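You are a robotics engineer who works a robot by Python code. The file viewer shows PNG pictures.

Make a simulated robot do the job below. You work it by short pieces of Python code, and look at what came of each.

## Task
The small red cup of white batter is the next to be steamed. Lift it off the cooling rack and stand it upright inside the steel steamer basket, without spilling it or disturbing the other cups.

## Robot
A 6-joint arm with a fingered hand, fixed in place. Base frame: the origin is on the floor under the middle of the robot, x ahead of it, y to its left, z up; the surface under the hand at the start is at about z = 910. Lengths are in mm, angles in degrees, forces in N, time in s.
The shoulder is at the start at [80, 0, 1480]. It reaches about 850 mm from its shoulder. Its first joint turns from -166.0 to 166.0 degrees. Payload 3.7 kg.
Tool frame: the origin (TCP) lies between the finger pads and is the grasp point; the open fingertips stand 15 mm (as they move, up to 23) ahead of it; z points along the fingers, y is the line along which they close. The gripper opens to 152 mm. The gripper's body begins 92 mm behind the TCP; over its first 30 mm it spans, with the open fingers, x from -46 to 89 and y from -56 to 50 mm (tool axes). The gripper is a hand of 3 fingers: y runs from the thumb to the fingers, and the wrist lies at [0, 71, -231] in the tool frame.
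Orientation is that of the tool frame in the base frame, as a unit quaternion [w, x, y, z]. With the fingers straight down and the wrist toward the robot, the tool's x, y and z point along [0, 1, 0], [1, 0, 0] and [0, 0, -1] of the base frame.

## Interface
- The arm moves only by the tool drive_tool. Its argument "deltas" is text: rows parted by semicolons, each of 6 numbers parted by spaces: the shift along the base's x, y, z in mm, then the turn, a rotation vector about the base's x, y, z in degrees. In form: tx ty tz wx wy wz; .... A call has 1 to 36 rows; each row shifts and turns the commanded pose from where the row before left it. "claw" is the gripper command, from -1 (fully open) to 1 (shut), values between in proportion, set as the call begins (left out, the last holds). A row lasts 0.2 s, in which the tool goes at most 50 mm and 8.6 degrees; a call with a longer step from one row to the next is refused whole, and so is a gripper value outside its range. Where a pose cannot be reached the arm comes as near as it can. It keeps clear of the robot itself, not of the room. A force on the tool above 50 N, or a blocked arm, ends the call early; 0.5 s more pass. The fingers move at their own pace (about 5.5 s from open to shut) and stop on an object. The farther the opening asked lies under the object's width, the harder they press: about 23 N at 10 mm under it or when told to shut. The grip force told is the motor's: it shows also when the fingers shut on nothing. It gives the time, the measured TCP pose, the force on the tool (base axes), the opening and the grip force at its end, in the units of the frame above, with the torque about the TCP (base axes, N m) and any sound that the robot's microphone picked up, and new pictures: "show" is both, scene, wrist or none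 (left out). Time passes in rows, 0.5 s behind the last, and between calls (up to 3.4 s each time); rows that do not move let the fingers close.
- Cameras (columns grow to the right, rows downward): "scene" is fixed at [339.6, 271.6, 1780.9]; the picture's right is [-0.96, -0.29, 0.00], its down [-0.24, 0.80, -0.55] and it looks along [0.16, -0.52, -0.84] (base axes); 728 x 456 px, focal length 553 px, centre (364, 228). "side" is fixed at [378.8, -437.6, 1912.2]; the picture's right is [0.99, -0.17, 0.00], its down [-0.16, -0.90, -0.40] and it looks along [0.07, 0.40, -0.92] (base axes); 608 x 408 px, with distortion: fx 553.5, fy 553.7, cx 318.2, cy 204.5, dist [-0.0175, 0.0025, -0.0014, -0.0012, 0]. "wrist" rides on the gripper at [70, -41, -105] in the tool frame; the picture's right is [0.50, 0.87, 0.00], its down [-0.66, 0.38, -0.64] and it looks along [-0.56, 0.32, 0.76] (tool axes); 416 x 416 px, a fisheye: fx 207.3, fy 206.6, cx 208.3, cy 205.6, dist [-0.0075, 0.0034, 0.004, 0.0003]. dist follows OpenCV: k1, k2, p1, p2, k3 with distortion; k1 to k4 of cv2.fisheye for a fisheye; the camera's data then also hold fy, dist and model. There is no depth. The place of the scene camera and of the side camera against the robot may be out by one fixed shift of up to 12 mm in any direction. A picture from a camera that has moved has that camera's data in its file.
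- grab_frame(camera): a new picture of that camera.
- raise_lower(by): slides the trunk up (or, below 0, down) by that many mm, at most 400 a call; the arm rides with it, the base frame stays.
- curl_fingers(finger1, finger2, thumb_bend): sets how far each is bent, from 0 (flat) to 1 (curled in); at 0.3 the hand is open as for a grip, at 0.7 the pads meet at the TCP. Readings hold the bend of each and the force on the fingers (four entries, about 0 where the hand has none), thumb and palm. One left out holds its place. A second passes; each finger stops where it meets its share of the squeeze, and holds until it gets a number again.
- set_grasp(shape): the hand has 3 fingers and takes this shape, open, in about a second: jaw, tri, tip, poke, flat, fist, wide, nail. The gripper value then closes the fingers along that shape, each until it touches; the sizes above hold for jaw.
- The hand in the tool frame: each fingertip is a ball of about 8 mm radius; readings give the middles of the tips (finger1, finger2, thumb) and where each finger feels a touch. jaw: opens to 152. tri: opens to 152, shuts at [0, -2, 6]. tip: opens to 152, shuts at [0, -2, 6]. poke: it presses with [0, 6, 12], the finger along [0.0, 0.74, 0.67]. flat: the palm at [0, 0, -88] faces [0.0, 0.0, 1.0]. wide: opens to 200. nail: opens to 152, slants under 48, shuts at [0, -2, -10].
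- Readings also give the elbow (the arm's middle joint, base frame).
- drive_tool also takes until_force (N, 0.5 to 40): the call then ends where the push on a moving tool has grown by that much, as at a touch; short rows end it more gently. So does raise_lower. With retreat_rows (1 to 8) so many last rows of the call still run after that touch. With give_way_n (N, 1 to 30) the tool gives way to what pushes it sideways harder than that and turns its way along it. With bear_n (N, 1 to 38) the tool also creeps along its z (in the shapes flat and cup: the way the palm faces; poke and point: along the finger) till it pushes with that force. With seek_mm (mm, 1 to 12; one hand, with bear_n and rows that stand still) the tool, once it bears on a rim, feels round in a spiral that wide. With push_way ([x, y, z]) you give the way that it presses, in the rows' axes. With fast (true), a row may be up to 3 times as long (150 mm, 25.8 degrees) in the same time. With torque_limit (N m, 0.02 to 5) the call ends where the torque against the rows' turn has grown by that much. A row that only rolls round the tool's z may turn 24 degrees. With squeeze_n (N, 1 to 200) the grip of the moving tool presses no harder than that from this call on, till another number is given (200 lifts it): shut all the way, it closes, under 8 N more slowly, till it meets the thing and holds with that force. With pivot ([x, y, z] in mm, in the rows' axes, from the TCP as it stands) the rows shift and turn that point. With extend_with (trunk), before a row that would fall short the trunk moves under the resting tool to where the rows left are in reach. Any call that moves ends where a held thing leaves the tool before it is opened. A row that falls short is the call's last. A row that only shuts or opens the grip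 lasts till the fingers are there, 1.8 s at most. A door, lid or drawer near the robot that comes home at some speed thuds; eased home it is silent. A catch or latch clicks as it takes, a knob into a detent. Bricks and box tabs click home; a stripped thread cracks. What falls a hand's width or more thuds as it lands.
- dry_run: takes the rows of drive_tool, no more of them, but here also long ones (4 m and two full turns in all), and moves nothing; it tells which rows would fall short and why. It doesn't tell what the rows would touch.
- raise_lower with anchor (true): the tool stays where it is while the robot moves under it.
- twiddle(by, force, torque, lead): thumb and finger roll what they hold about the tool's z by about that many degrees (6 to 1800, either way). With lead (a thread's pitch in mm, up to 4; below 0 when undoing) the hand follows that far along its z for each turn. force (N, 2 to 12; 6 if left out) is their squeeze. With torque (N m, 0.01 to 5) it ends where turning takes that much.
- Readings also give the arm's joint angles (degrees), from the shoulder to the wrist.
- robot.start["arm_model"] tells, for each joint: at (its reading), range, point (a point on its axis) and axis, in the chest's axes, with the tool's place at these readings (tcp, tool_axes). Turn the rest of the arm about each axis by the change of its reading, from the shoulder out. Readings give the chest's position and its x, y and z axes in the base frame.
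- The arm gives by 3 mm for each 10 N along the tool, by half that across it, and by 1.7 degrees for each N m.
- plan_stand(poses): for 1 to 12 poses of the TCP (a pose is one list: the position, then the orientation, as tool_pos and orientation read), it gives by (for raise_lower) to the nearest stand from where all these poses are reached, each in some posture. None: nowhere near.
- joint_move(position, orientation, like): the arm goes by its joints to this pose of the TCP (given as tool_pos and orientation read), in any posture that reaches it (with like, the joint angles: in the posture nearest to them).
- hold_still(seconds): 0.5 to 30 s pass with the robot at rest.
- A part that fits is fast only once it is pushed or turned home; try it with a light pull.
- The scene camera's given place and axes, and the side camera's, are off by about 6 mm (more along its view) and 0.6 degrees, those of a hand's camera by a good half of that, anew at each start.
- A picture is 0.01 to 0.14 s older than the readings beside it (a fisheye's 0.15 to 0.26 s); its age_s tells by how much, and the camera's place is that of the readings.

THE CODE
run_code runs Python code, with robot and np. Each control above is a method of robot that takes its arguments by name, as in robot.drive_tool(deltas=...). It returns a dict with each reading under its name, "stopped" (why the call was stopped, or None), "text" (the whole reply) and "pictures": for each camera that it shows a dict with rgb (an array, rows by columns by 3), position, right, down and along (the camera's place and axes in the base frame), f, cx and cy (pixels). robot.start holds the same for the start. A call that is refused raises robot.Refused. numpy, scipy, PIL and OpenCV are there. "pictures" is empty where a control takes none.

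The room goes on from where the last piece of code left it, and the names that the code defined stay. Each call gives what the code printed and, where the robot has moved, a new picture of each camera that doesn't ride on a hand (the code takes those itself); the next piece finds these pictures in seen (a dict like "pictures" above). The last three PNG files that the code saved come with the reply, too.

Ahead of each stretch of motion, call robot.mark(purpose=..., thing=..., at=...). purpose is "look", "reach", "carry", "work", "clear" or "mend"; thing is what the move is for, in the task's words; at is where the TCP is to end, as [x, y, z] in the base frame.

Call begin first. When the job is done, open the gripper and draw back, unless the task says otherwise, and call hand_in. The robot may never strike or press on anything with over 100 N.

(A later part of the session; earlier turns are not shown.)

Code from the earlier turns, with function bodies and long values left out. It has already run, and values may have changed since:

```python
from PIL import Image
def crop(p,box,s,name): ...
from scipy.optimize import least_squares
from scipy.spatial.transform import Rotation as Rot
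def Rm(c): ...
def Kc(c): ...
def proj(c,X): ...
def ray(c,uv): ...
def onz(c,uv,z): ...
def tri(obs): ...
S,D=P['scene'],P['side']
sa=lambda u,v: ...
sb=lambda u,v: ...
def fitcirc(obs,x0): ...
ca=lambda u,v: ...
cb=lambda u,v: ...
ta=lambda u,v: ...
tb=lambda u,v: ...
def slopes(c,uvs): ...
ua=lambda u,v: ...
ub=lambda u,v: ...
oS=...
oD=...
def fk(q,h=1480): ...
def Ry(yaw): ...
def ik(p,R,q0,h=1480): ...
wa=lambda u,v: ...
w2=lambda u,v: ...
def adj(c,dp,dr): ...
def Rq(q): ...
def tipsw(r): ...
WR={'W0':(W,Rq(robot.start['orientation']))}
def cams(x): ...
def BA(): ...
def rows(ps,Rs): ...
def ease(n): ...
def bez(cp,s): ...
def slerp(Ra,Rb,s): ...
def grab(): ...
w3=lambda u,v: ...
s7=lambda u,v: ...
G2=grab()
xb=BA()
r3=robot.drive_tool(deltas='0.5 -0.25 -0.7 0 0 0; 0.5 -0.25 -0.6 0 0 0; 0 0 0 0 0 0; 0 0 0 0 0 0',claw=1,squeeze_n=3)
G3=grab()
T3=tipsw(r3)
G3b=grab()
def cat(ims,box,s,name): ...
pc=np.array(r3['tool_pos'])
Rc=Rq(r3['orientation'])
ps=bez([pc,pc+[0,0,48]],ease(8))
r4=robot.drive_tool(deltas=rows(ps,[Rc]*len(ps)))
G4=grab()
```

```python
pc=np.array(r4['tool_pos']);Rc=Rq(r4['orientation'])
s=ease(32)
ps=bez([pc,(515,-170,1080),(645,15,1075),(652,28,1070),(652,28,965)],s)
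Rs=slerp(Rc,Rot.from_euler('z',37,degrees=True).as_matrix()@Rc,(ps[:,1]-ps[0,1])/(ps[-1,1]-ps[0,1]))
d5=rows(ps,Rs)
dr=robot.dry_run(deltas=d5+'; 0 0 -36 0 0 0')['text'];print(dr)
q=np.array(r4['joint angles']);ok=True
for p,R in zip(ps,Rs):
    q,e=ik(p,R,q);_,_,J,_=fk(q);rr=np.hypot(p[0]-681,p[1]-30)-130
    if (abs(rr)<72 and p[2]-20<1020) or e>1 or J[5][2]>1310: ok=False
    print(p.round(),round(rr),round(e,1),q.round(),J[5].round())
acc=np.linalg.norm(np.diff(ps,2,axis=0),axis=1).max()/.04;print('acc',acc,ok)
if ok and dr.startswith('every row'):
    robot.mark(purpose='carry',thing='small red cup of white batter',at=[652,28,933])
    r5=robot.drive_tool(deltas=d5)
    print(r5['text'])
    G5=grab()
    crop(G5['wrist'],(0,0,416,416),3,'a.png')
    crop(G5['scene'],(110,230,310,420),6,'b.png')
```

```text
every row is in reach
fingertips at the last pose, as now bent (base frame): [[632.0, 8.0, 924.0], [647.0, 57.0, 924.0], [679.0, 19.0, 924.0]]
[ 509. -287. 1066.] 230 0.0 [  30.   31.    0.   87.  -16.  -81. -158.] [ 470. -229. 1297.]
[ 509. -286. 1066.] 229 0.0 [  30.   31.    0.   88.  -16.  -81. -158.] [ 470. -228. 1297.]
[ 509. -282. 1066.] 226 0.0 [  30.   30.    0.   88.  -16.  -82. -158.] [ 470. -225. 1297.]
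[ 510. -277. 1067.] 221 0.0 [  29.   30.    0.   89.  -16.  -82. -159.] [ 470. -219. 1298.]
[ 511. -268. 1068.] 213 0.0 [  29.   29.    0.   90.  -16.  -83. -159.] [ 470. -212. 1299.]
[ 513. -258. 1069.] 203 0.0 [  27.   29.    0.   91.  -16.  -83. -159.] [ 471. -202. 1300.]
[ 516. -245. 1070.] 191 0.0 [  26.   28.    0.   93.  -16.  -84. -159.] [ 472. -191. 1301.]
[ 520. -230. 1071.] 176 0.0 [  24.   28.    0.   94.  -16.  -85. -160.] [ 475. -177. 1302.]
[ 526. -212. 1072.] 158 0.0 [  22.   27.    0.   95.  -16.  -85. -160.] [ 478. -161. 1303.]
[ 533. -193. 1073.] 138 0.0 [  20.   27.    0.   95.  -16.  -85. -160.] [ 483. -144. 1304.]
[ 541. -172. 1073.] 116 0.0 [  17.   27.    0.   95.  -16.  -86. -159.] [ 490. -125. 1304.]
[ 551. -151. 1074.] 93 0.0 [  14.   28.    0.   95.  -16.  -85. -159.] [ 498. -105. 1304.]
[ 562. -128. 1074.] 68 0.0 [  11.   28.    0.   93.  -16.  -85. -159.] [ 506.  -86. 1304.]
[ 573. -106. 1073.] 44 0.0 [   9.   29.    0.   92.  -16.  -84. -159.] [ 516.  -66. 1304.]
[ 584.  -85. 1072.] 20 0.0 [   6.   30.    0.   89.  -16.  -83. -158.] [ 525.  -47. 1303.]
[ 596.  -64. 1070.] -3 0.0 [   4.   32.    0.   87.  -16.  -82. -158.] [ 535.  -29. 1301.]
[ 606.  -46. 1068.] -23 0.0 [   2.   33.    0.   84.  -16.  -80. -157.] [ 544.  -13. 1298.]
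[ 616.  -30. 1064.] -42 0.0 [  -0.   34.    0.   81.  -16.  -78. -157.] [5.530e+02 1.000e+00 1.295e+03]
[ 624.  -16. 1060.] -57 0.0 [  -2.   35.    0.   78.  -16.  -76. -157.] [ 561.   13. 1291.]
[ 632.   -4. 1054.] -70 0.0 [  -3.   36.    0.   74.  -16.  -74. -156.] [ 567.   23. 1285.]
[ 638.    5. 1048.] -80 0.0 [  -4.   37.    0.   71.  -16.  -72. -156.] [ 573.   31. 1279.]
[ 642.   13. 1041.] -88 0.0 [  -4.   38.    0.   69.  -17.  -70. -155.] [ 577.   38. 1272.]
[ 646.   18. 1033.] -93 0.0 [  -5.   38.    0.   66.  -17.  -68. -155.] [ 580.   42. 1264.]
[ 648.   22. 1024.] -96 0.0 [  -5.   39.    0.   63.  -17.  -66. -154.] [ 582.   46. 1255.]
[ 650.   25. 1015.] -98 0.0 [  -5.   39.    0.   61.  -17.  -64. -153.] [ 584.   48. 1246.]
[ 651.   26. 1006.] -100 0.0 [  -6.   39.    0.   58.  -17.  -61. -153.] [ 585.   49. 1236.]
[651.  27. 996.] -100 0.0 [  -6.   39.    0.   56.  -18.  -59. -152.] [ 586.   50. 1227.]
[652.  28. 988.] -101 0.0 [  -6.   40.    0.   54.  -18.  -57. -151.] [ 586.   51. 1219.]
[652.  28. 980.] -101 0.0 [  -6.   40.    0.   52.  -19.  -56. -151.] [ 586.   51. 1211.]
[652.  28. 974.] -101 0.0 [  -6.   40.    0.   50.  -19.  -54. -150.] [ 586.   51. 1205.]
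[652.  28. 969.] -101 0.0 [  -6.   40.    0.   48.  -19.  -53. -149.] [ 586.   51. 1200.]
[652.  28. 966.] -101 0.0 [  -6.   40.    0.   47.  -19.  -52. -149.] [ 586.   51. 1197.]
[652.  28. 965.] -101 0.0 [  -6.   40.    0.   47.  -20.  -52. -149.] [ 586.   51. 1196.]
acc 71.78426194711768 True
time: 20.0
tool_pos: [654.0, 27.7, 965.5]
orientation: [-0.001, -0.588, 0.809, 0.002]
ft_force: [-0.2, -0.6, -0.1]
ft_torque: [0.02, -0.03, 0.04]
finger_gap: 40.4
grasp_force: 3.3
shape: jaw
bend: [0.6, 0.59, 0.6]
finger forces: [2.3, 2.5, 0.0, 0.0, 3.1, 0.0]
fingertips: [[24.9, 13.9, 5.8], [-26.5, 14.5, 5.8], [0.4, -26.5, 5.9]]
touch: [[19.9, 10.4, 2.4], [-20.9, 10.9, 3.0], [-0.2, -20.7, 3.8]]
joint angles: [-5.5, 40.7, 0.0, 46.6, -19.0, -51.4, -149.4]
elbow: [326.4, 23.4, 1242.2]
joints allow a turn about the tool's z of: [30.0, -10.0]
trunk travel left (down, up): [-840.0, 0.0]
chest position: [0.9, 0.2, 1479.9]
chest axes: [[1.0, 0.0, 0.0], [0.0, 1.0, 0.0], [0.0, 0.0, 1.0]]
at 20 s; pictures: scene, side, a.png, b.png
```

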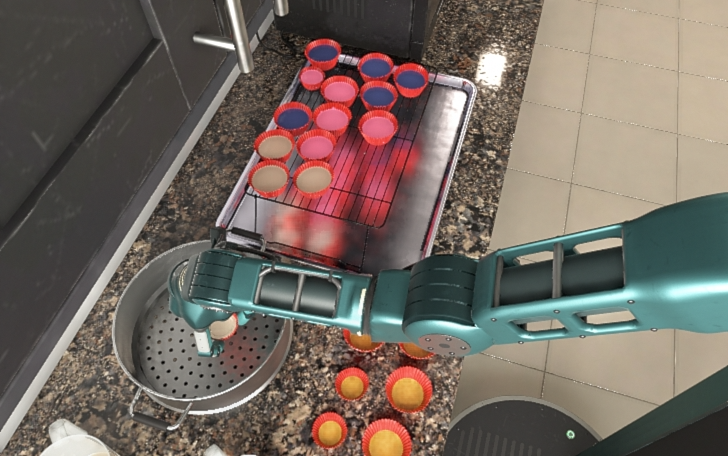

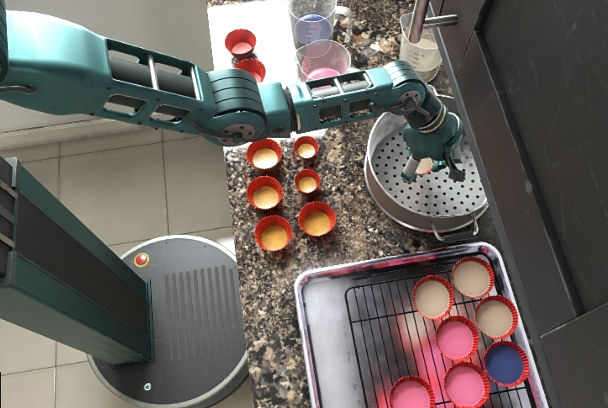

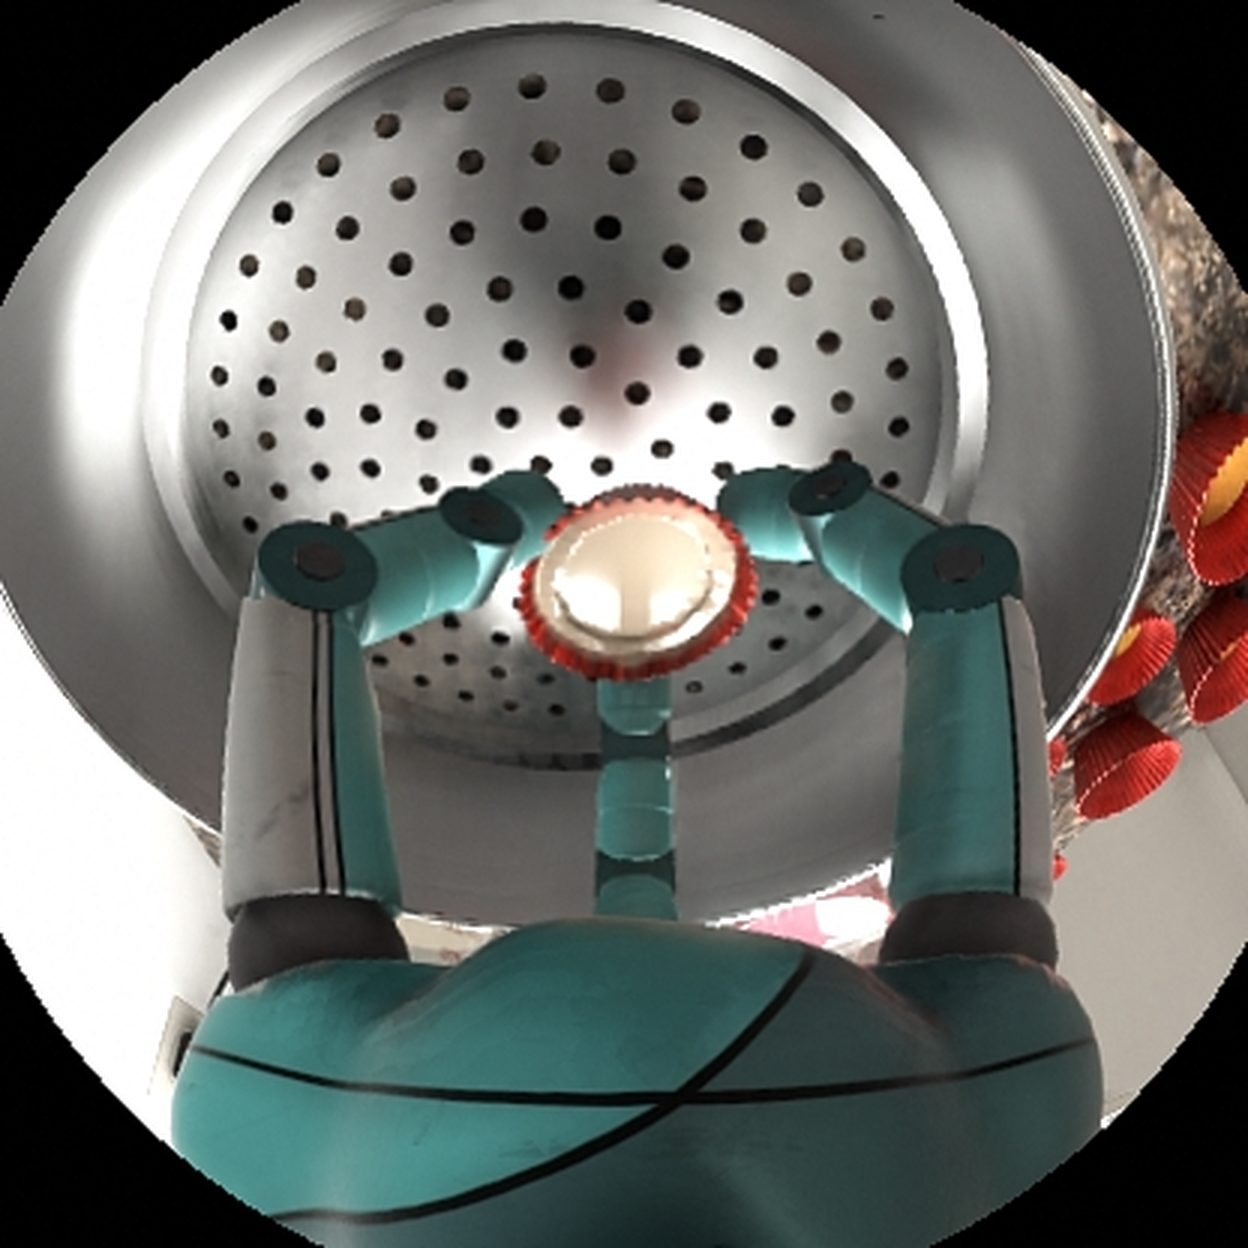

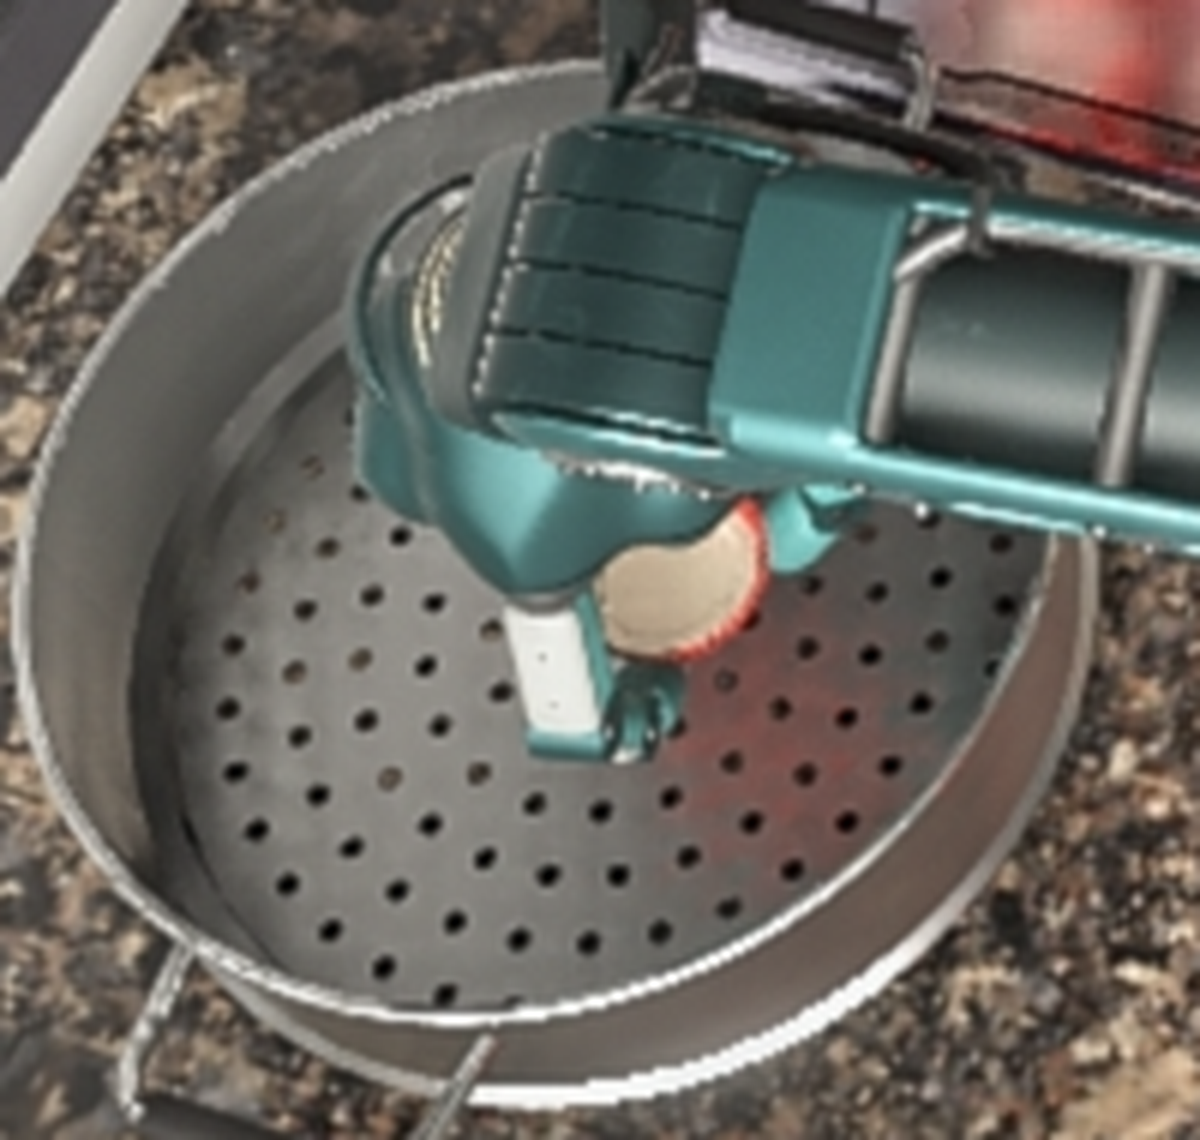

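```python
WR['W5']=(G5['wrist'],Rq(r5['orientation']));C=cams(xb)
oW=[w3(*p) for p in [(250,523),(232,478),(220,428),(219,375),(229,320),(249,265),(282,212),(328,164),(387,125),(456,98),(532,86),(610,90),(685,111),(753,146),(810,194),(853,248),(882,308),(897,368),(899,426),(889,480),(814,611),(778,643),(738,668),(694,687),(557,709),(511,706),(465,695),(421,680),(380,660)]]
print(fitcirc([(C['S'],oS),(C['D'],oD[:-1])],[680,30,913,105]))
print(fitcirc([(C['S'],oS),(C['D'],oD[:-1]),(C['W5'],oW)],[680,30,913,105]))
for z in (910,914,918):
    for k,o in(('S',oS),('D',oD[:-1]),('W5',oW)):
        X=onz(C[k],o,z);s_=least_squares(lambda p:np.hypot(X[:,0]-p[0],X[:,1]-p[1])-p[2],[680,30,105]);print(z,k,s_.x.round(1),np.abs(s_.fun).max().round(1))
```

```text
(array([681.1,  30.8, 914.7, 105.1]), np.float64(0.8))
(array([680.9,  31. , 914.4, 105. ]), np.float64(1.1))
910 S [682.8  29.5 105.7] 0.6
910 D [682.8  32.3 106.2] 0.4
910 W5 [680.9  33.2 107.7] 0.5
914 S [681.2  30.6 105.2] 0.6
914 D [681.6  30.4 105.8] 0.4
914 W5 [680.7  31.3 105.1] 0.5
918 S [679.6  31.8 104.7] 0.6
918 D [680.4  28.6 105.3] 0.4
918 W5 [680.6  29.3 102.5] 0.5
at 20 s; pictures: none, as the robot has not moved
```

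```python
robot.mark(purpose='carry',thing='small red cup of white batter',at=[654,28,933.5])
st=[2,4,5,5,4.5,3.5,2.5,1.6,1.2,1,0.8,0.8,0.6,0.5];print(sum(st))
r6=robot.drive_tool(deltas='; '.join('0 0 %g 0 0 0'%-a for a in st),until_force=1.5)
print(r6['text'])
G6=grab()
crop(G6['wrist'],(0,0,416,416),3,'a.png')
cat([G5['wrist'],G6['wrist']],(160,145,265,240),7,'b.png')
crop(G6['side'],(370,110,490,230),8,'c.png')
```

```text
33.0
time: 23.3
tool_pos: [653.2, 27.6, 931.9]
orientation: [-0.001, -0.588, 0.809, 0.002]
ft_force: [-0.1, 0.0, -0.2]
ft_torque: [0.01, -0.01, 0.03]
finger_gap: 41.4
grasp_force: 2.9
shape: jaw
bend: [0.6, 0.59, 0.6]
finger forces: [2.2, 2.5, 0.0, 0.0, 3.0, 0.1]
fingertips: [[24.9, 13.9, 5.8], [-26.5, 14.5, 5.8], [0.4, -26.5, 5.9]]
touch: [[20.0, 10.1, 2.7], [-21.1, 11.3, 3.6], [0.4, -20.9, 3.5]]
joint angles: [-5.5, 44.1, 0.0, 32.4, -22.7, -41.3, -144.1]
elbow: [340.5, 25.4, 1261.7]
joints allow a turn about the tool's z of: [10.0, -10.0]
trunk travel left (down, up): [-840.0, 0.0]
chest position: [0.9, 0.2, 1479.9]
chest axes: [[1.0, 0.0, -0.0001], [0.0, 1.0, 0.0], [0.0001, 0.0, 1.0]]
at 23 s; pictures: scene, side, a.png, b.png, c.png
```

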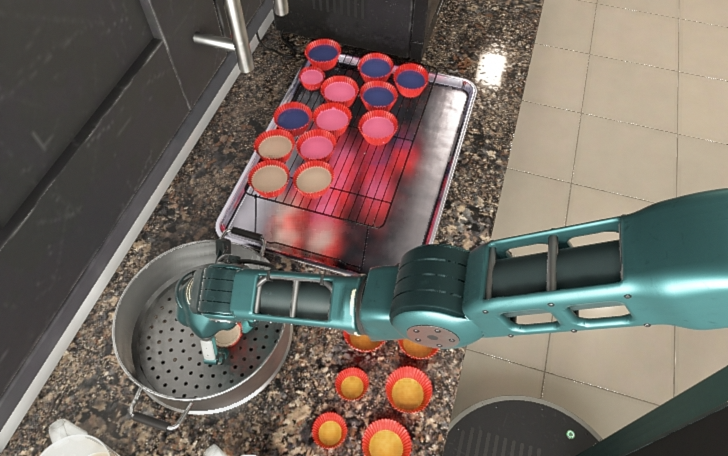

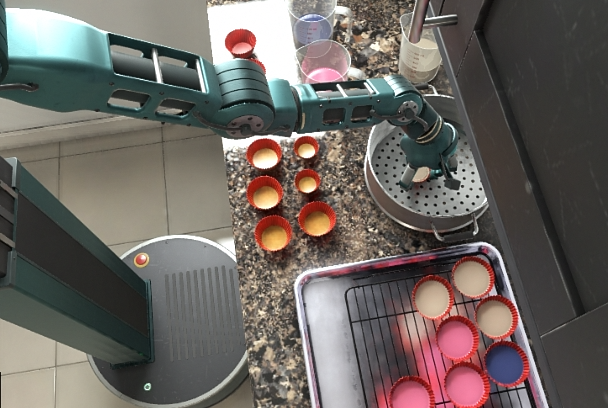

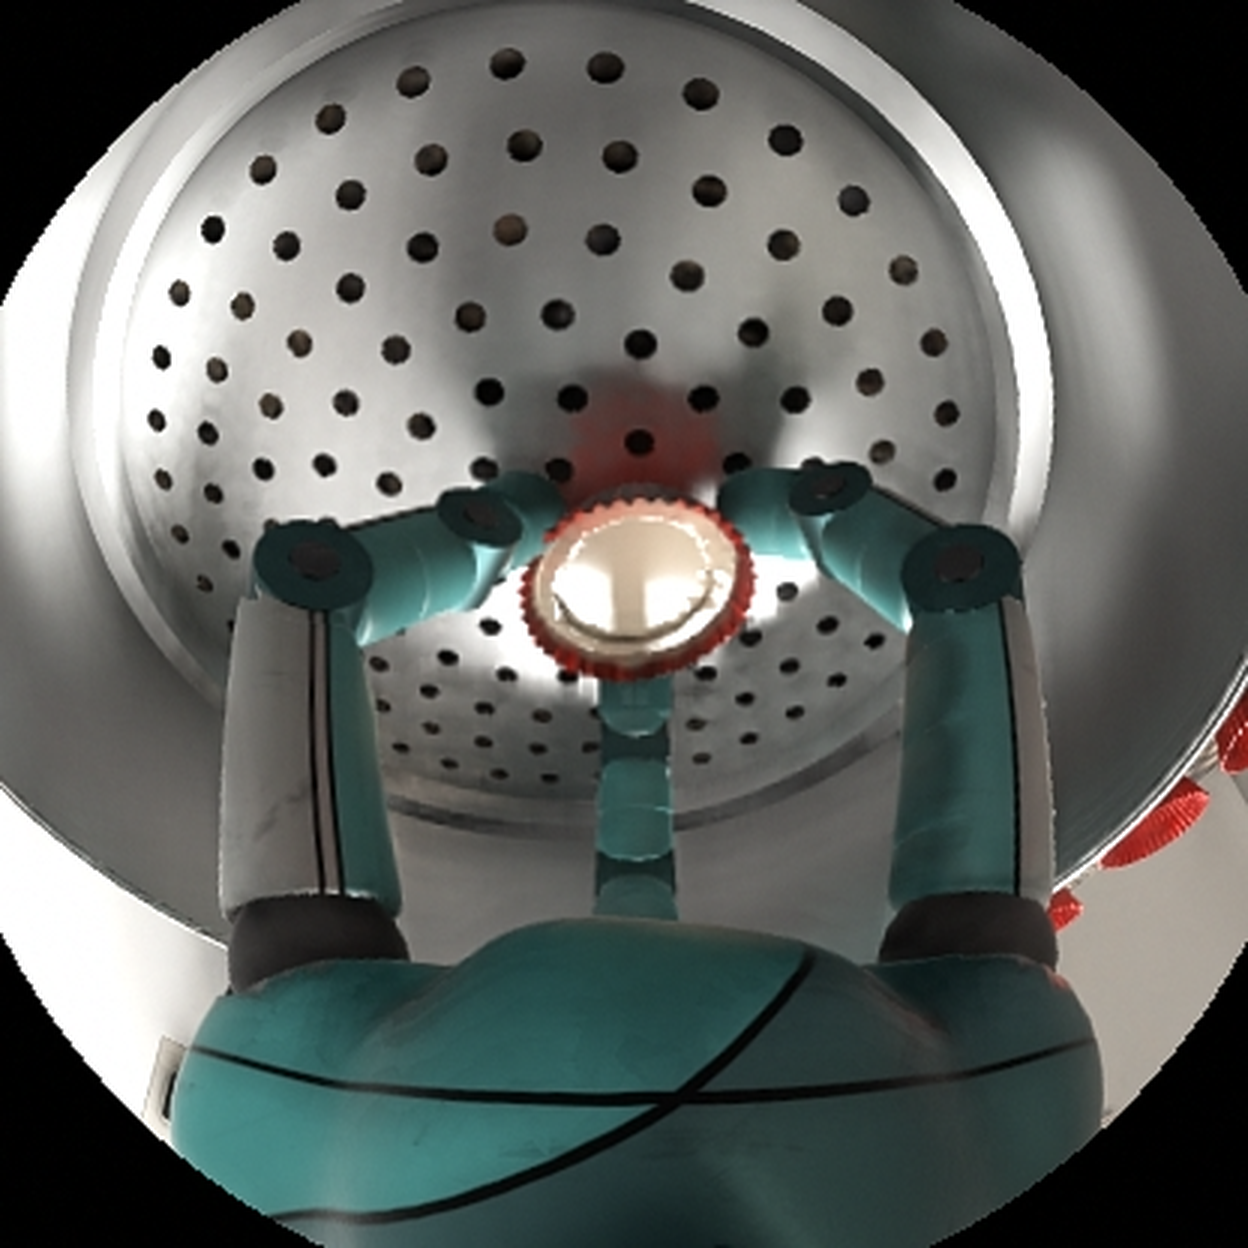

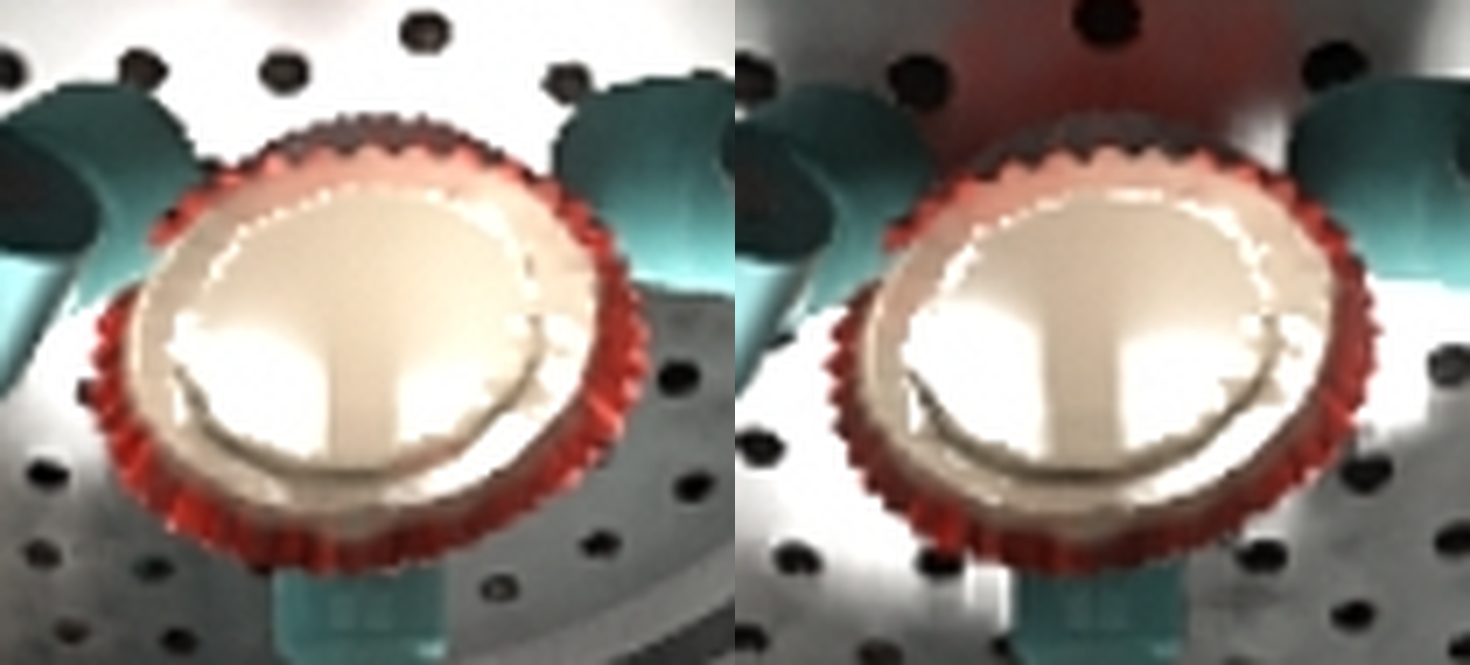

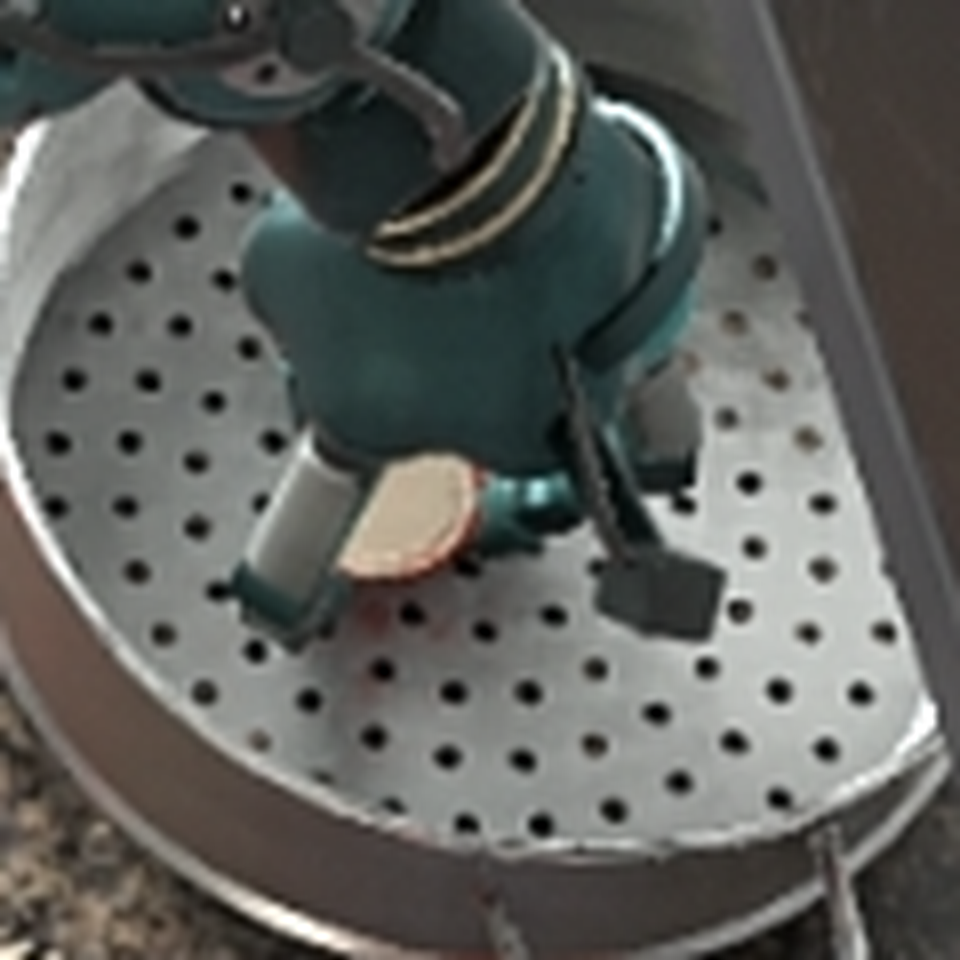

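```python
WR['W6']=(G6['wrist'],Rq(r6['orientation']));C=cams(xb)
for a,b in [((532,86),(507,63)),((229,320),(161,356)),((899,426),(945,479)),((557,709),(549,777)),((738,668),(749,738)),((637,392),(639,441)),((421,680),(401,747)),((456,379),(422,425))]:
    print(tri([(C['W5'],w3(*a)),(C['W6'],w3(*b))]))
robot.mark(purpose='carry',thing='small red cup of white batter',at=[653,28,930])
r7=robot.drive_tool(deltas='; '.join(['0 0 -0.7 0 0 0']*6),until_force=1.2)
print(r7['text'])
G7=grab()
cat([G6['wrist'],G7['wrist']],(160,145,265,240),7,'b.png')
```

```text
(array([699.8, -72.3, 912.9]), [array([ 0.5, -0.4]), array([-0.6,  0.5])])
(array([786.7,  -1.2, 903.8]), [array([-0.2, -0.5]), array([0.3, 0.6])])
(array([577.8,  -3.5, 907.3]), [array([ 0.3, -0.3]), array([-0.4,  0.4])])
(array([661.3, 148.6, 901.4]), [array([-0., -0.]), array([0., 0.])])
(array([595.2, 107.3, 904.4]), [array([ 0.1, -0. ]), array([-0.1,  0. ])])
(array([656.9,   9.5, 899.2]), [array([ 0.3, -0. ]), array([-0.4,  0. ])])
(array([719.4, 142.8, 902.3]), [array([0.1, 0. ]), array([-0.1, -0. ])])
(array([711.7,  15.6, 896.2]), [array([-0. , -0.1]), array([0.1, 0.1])])
time: 24.6
tool_pos: [653.2, 27.9, 930.6]
orientation: [-0.001, -0.588, 0.809, 0.002]
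ft_force: [-0.1, 0.0, 0.1]
ft_torque: [0.01, -0.03, -0.03]
finger_gap: 40.7
grasp_force: 3.1
shape: jaw
bend: [0.6, 0.59, 0.6]
finger forces: [2.0, 2.5, 0.1, 0.1, 2.8, 0.0]
fingertips: [[24.9, 13.9, 5.8], [-25.5, 14.7, 6.2], [0.4, -26.5, 5.9]]
touch: [[19.5, 11.1, 3.2], [-20.4, 10.9, 3.9], [-0.1, -19.8, 3.9]]
joint angles: [-5.5, 44.4, 0.0, 31.4, -22.9, -40.8, -143.8]
elbow: [341.1, 26.7, 1259.0]
joints allow a turn about the tool's z of: [10.0, -10.0]
trunk travel left (down, up): [-840.0, 0.0]
chest position: [0.7, 0.2, 1479.8]
chest axes: [[1.0, 0.0, 0.0001], [0.0, 1.0, 0.0], [-0.0001, 0.0, 1.0]]
stopped in row 4: the force on the tool changed by as much as was asked; the commanded pose now lies on the row's line, as far along as the tool got
at 25 s; pictures: scene, side, b.png
```

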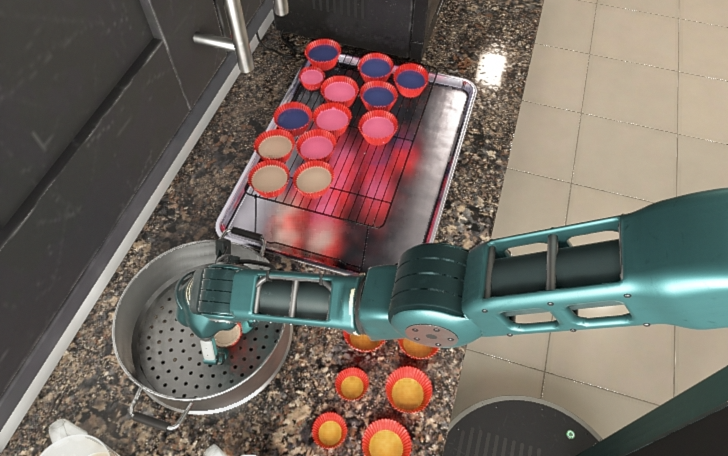

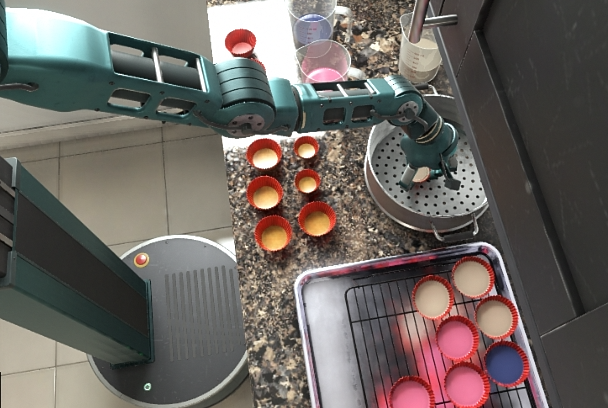

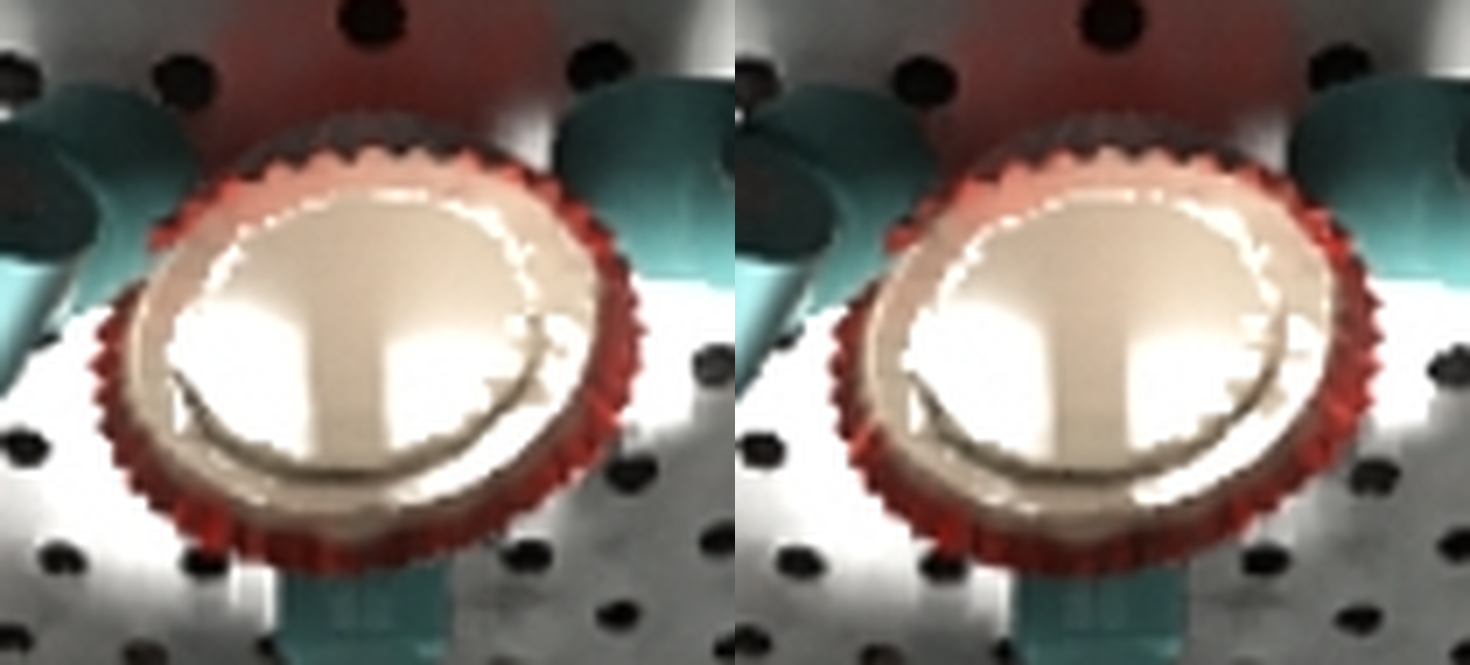

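```python
robot.mark(purpose='clear',thing='small red cup of white batter',at=[653,28,931])
r8=robot.drive_tool(deltas='0 0 0 0 0 0',claw=0.05)
print(r8['text'])
G8=grab()
crop(G8['wrist'],(0,0,416,416),3,'a.png')
cat([G7['wrist'],G8['wrist']],(160,145,265,240),7,'b.png')
pc=np.array(r8['tool_pos']);Rc=Rq(r8['orientation'])
s=ease(18)
ps=bez([pc,pc+[0,0,70],pc+[0,0,140],pc+[0,0,150],(500,25,1090)],s)
d9=rows(ps,[Rc]*len(ps));print(ps.round())
print(robot.dry_run(deltas=d9)['text'])
```

```text
time: 25.9
tool_pos: [653.2, 27.8, 930.4]
orientation: [-0.001, -0.588, 0.809, 0.002]
ft_force: [0.2, 0.2, 0.2]
mean force: [0.02, 0.06, 0.17]
ft_torque: [0.01, 0.0, 0.02]
finger_gap: 71.6
grasp_force: 0.0
shape: jaw
bend: [0.51, 0.51, 0.51]
finger forces: [0.0, 0.1, 0.0, 0.0, 0.1, 0.0]
fingertips: [[37.9, 21.7, 6.1], [-38.8, 21.4, 6.3], [0.4, -44.6, 5.6]]
joint angles: [-5.5, 44.5, 0.0, 31.4, -23.0, -40.7, -143.7]
elbow: [342.7, 24.9, 1262.6]
joints allow a turn about the tool's z of: [10.0, -10.0]
trunk travel left (down, up): [-840.0, 0.0]
chest position: [0.9, 0.2, 1479.9]
chest axes: [[1.0, 0.0, -0.0001], [0.0, 1.0, 0.0], [0.0001, 0.0, 1.0]]
[[ 653.   28.  930.]
 [ 653.   28.  933.]
 [ 653.   28.  939.]
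 [ 653.   28.  949.]
 [ 653.   28.  963.]
 [ 653.   28.  979.]
 [ 653.   28.  997.]
 [ 651.   28. 1015.]
 [ 649.   28. 1033.]
 [ 644.   28. 1048.]
 [ 635.   27. 1060.]
 [ 622.   27. 1070.]
 [ 605.   27. 1077.]
 [ 583.   27. 1082.]
 [ 560.   26. 1085.]
 [ 537.   26. 1087.]
 [ 518.   25. 1089.]
 [ 505.   25. 1090.]
 [ 500.   25. 1090.]]
every row is in reach
fingertips at the last pose, as now bent (base frame): [[467.0, -5.0, 1086.0], [491.0, 68.0, 1086.0], [542.0, 11.0, 1085.0]]
at 27 s; pictures: scene, side, a.png, b.png
```

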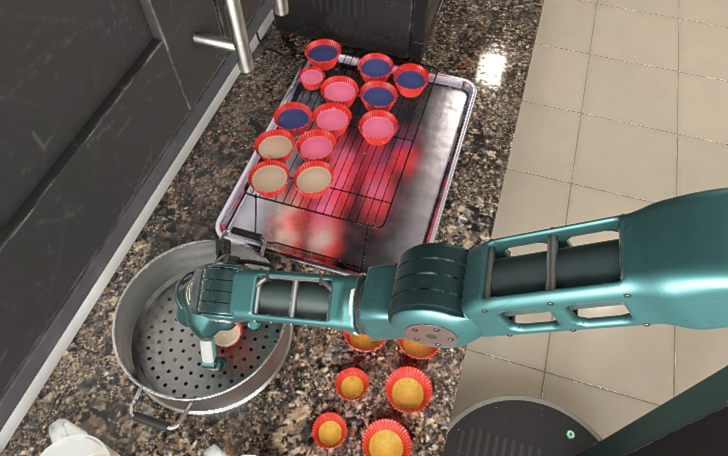

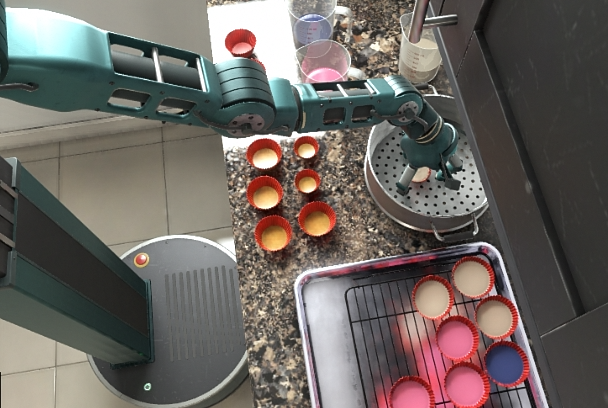

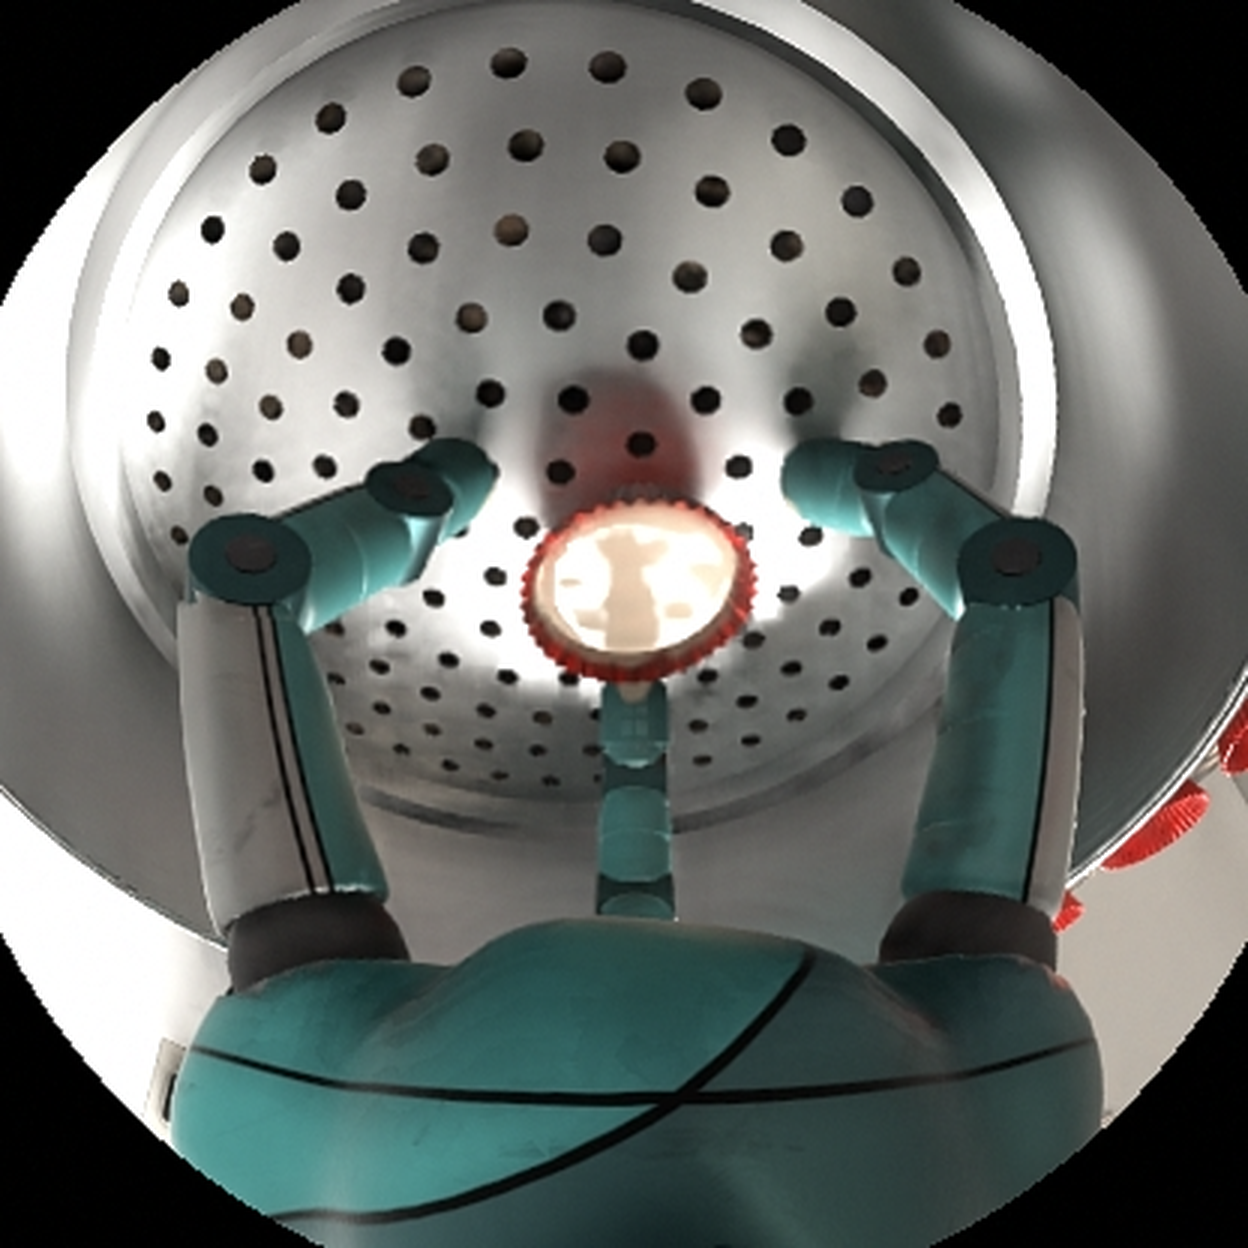

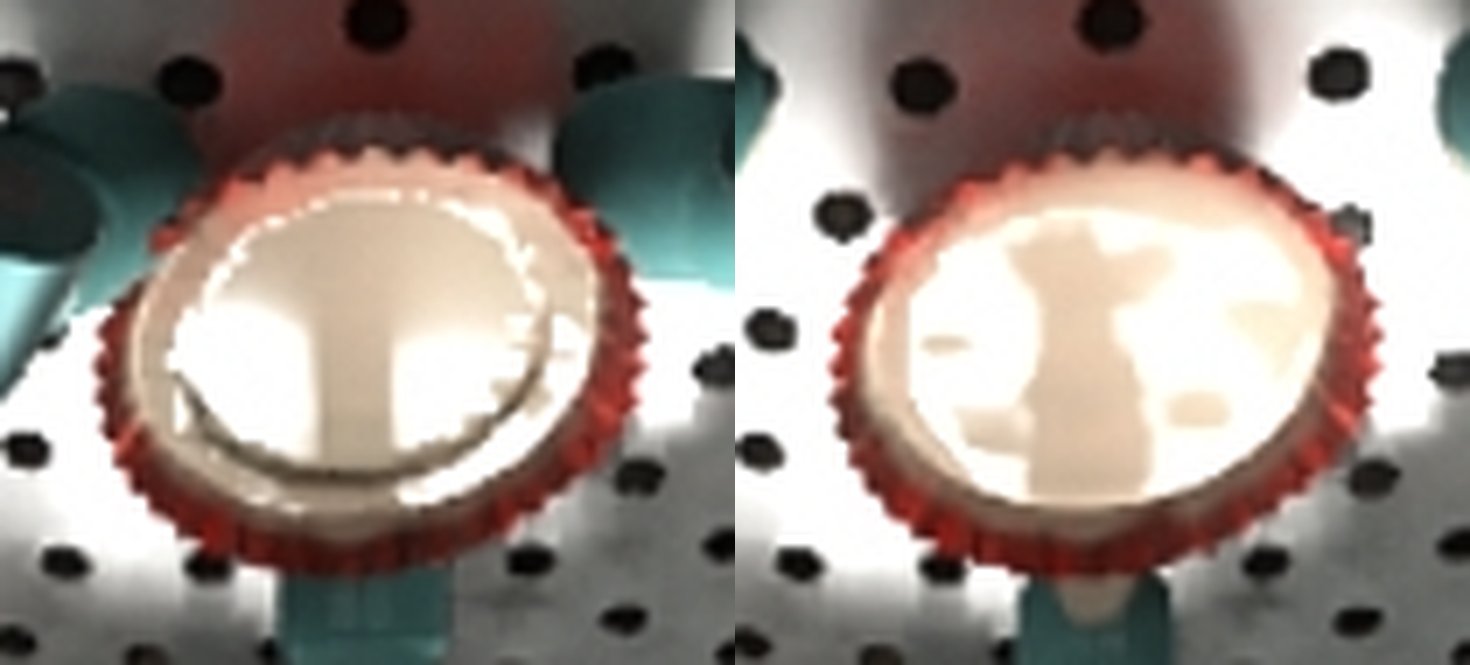

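```python
robot.mark(purpose='clear',thing='steel steamer basket',at=[500,25,1090])
r9=robot.drive_tool(deltas=d9,claw=-1)
print(r9['text'])
G9=grab()
cat([S,G9['scene']],(100,25,490,440),2,'a.png')
crop(G9['wrist'],(0,0,416,416),3,'b.png')
A=np.array(Image.fromarray(G9['scene']['rgb']).crop((170,280,290,400)).resize((840,840),Image.LANCZOS))
B=np.array(Image.fromarray(G9['side']['rgb']).crop((365,115,485,235)).resize((840,840),Image.LANCZOS))
Image.fromarray(np.hstack([A,B])).save('c.png')
```

```text
time: 31.3
tool_pos: [500.9, 25.3, 1091.8]
orientation: [0.0, -0.588, 0.809, 0.001]
ft_force: [1.3, 0.3, 0.1]
ft_torque: [0.0, 0.0, -0.03]
finger_gap: 152.1
grasp_force: 0.1
shape: jaw
bend: [0.3, 0.29, 0.3]
finger forces: [0.1, 0.0, 0.0, 0.0, 0.1, 0.0]
fingertips: [[72.4, 42.0, 5.5], [-72.9, 42.4, 6.9], [0.4, -83.6, 6.7]]
joint angles: [-7.5, 18.5, 0.0, 115.1, -16.1, -96.2, -161.7]
elbow: [221.9, 19.8, 1166.6]
joints allow a turn about the tool's z of: [50.0, -10.0]
trunk travel left (down, up): [-840.0, 0.0]
chest position: [0.7, 0.2, 1479.9]
chest axes: [[1.0, 0.0, 0.0001], [0.0, 1.0, 0.0], [-0.0001, 0.0, 1.0]]
at 31 s; pictures: scene, side, a.png, b.png, c.png
```

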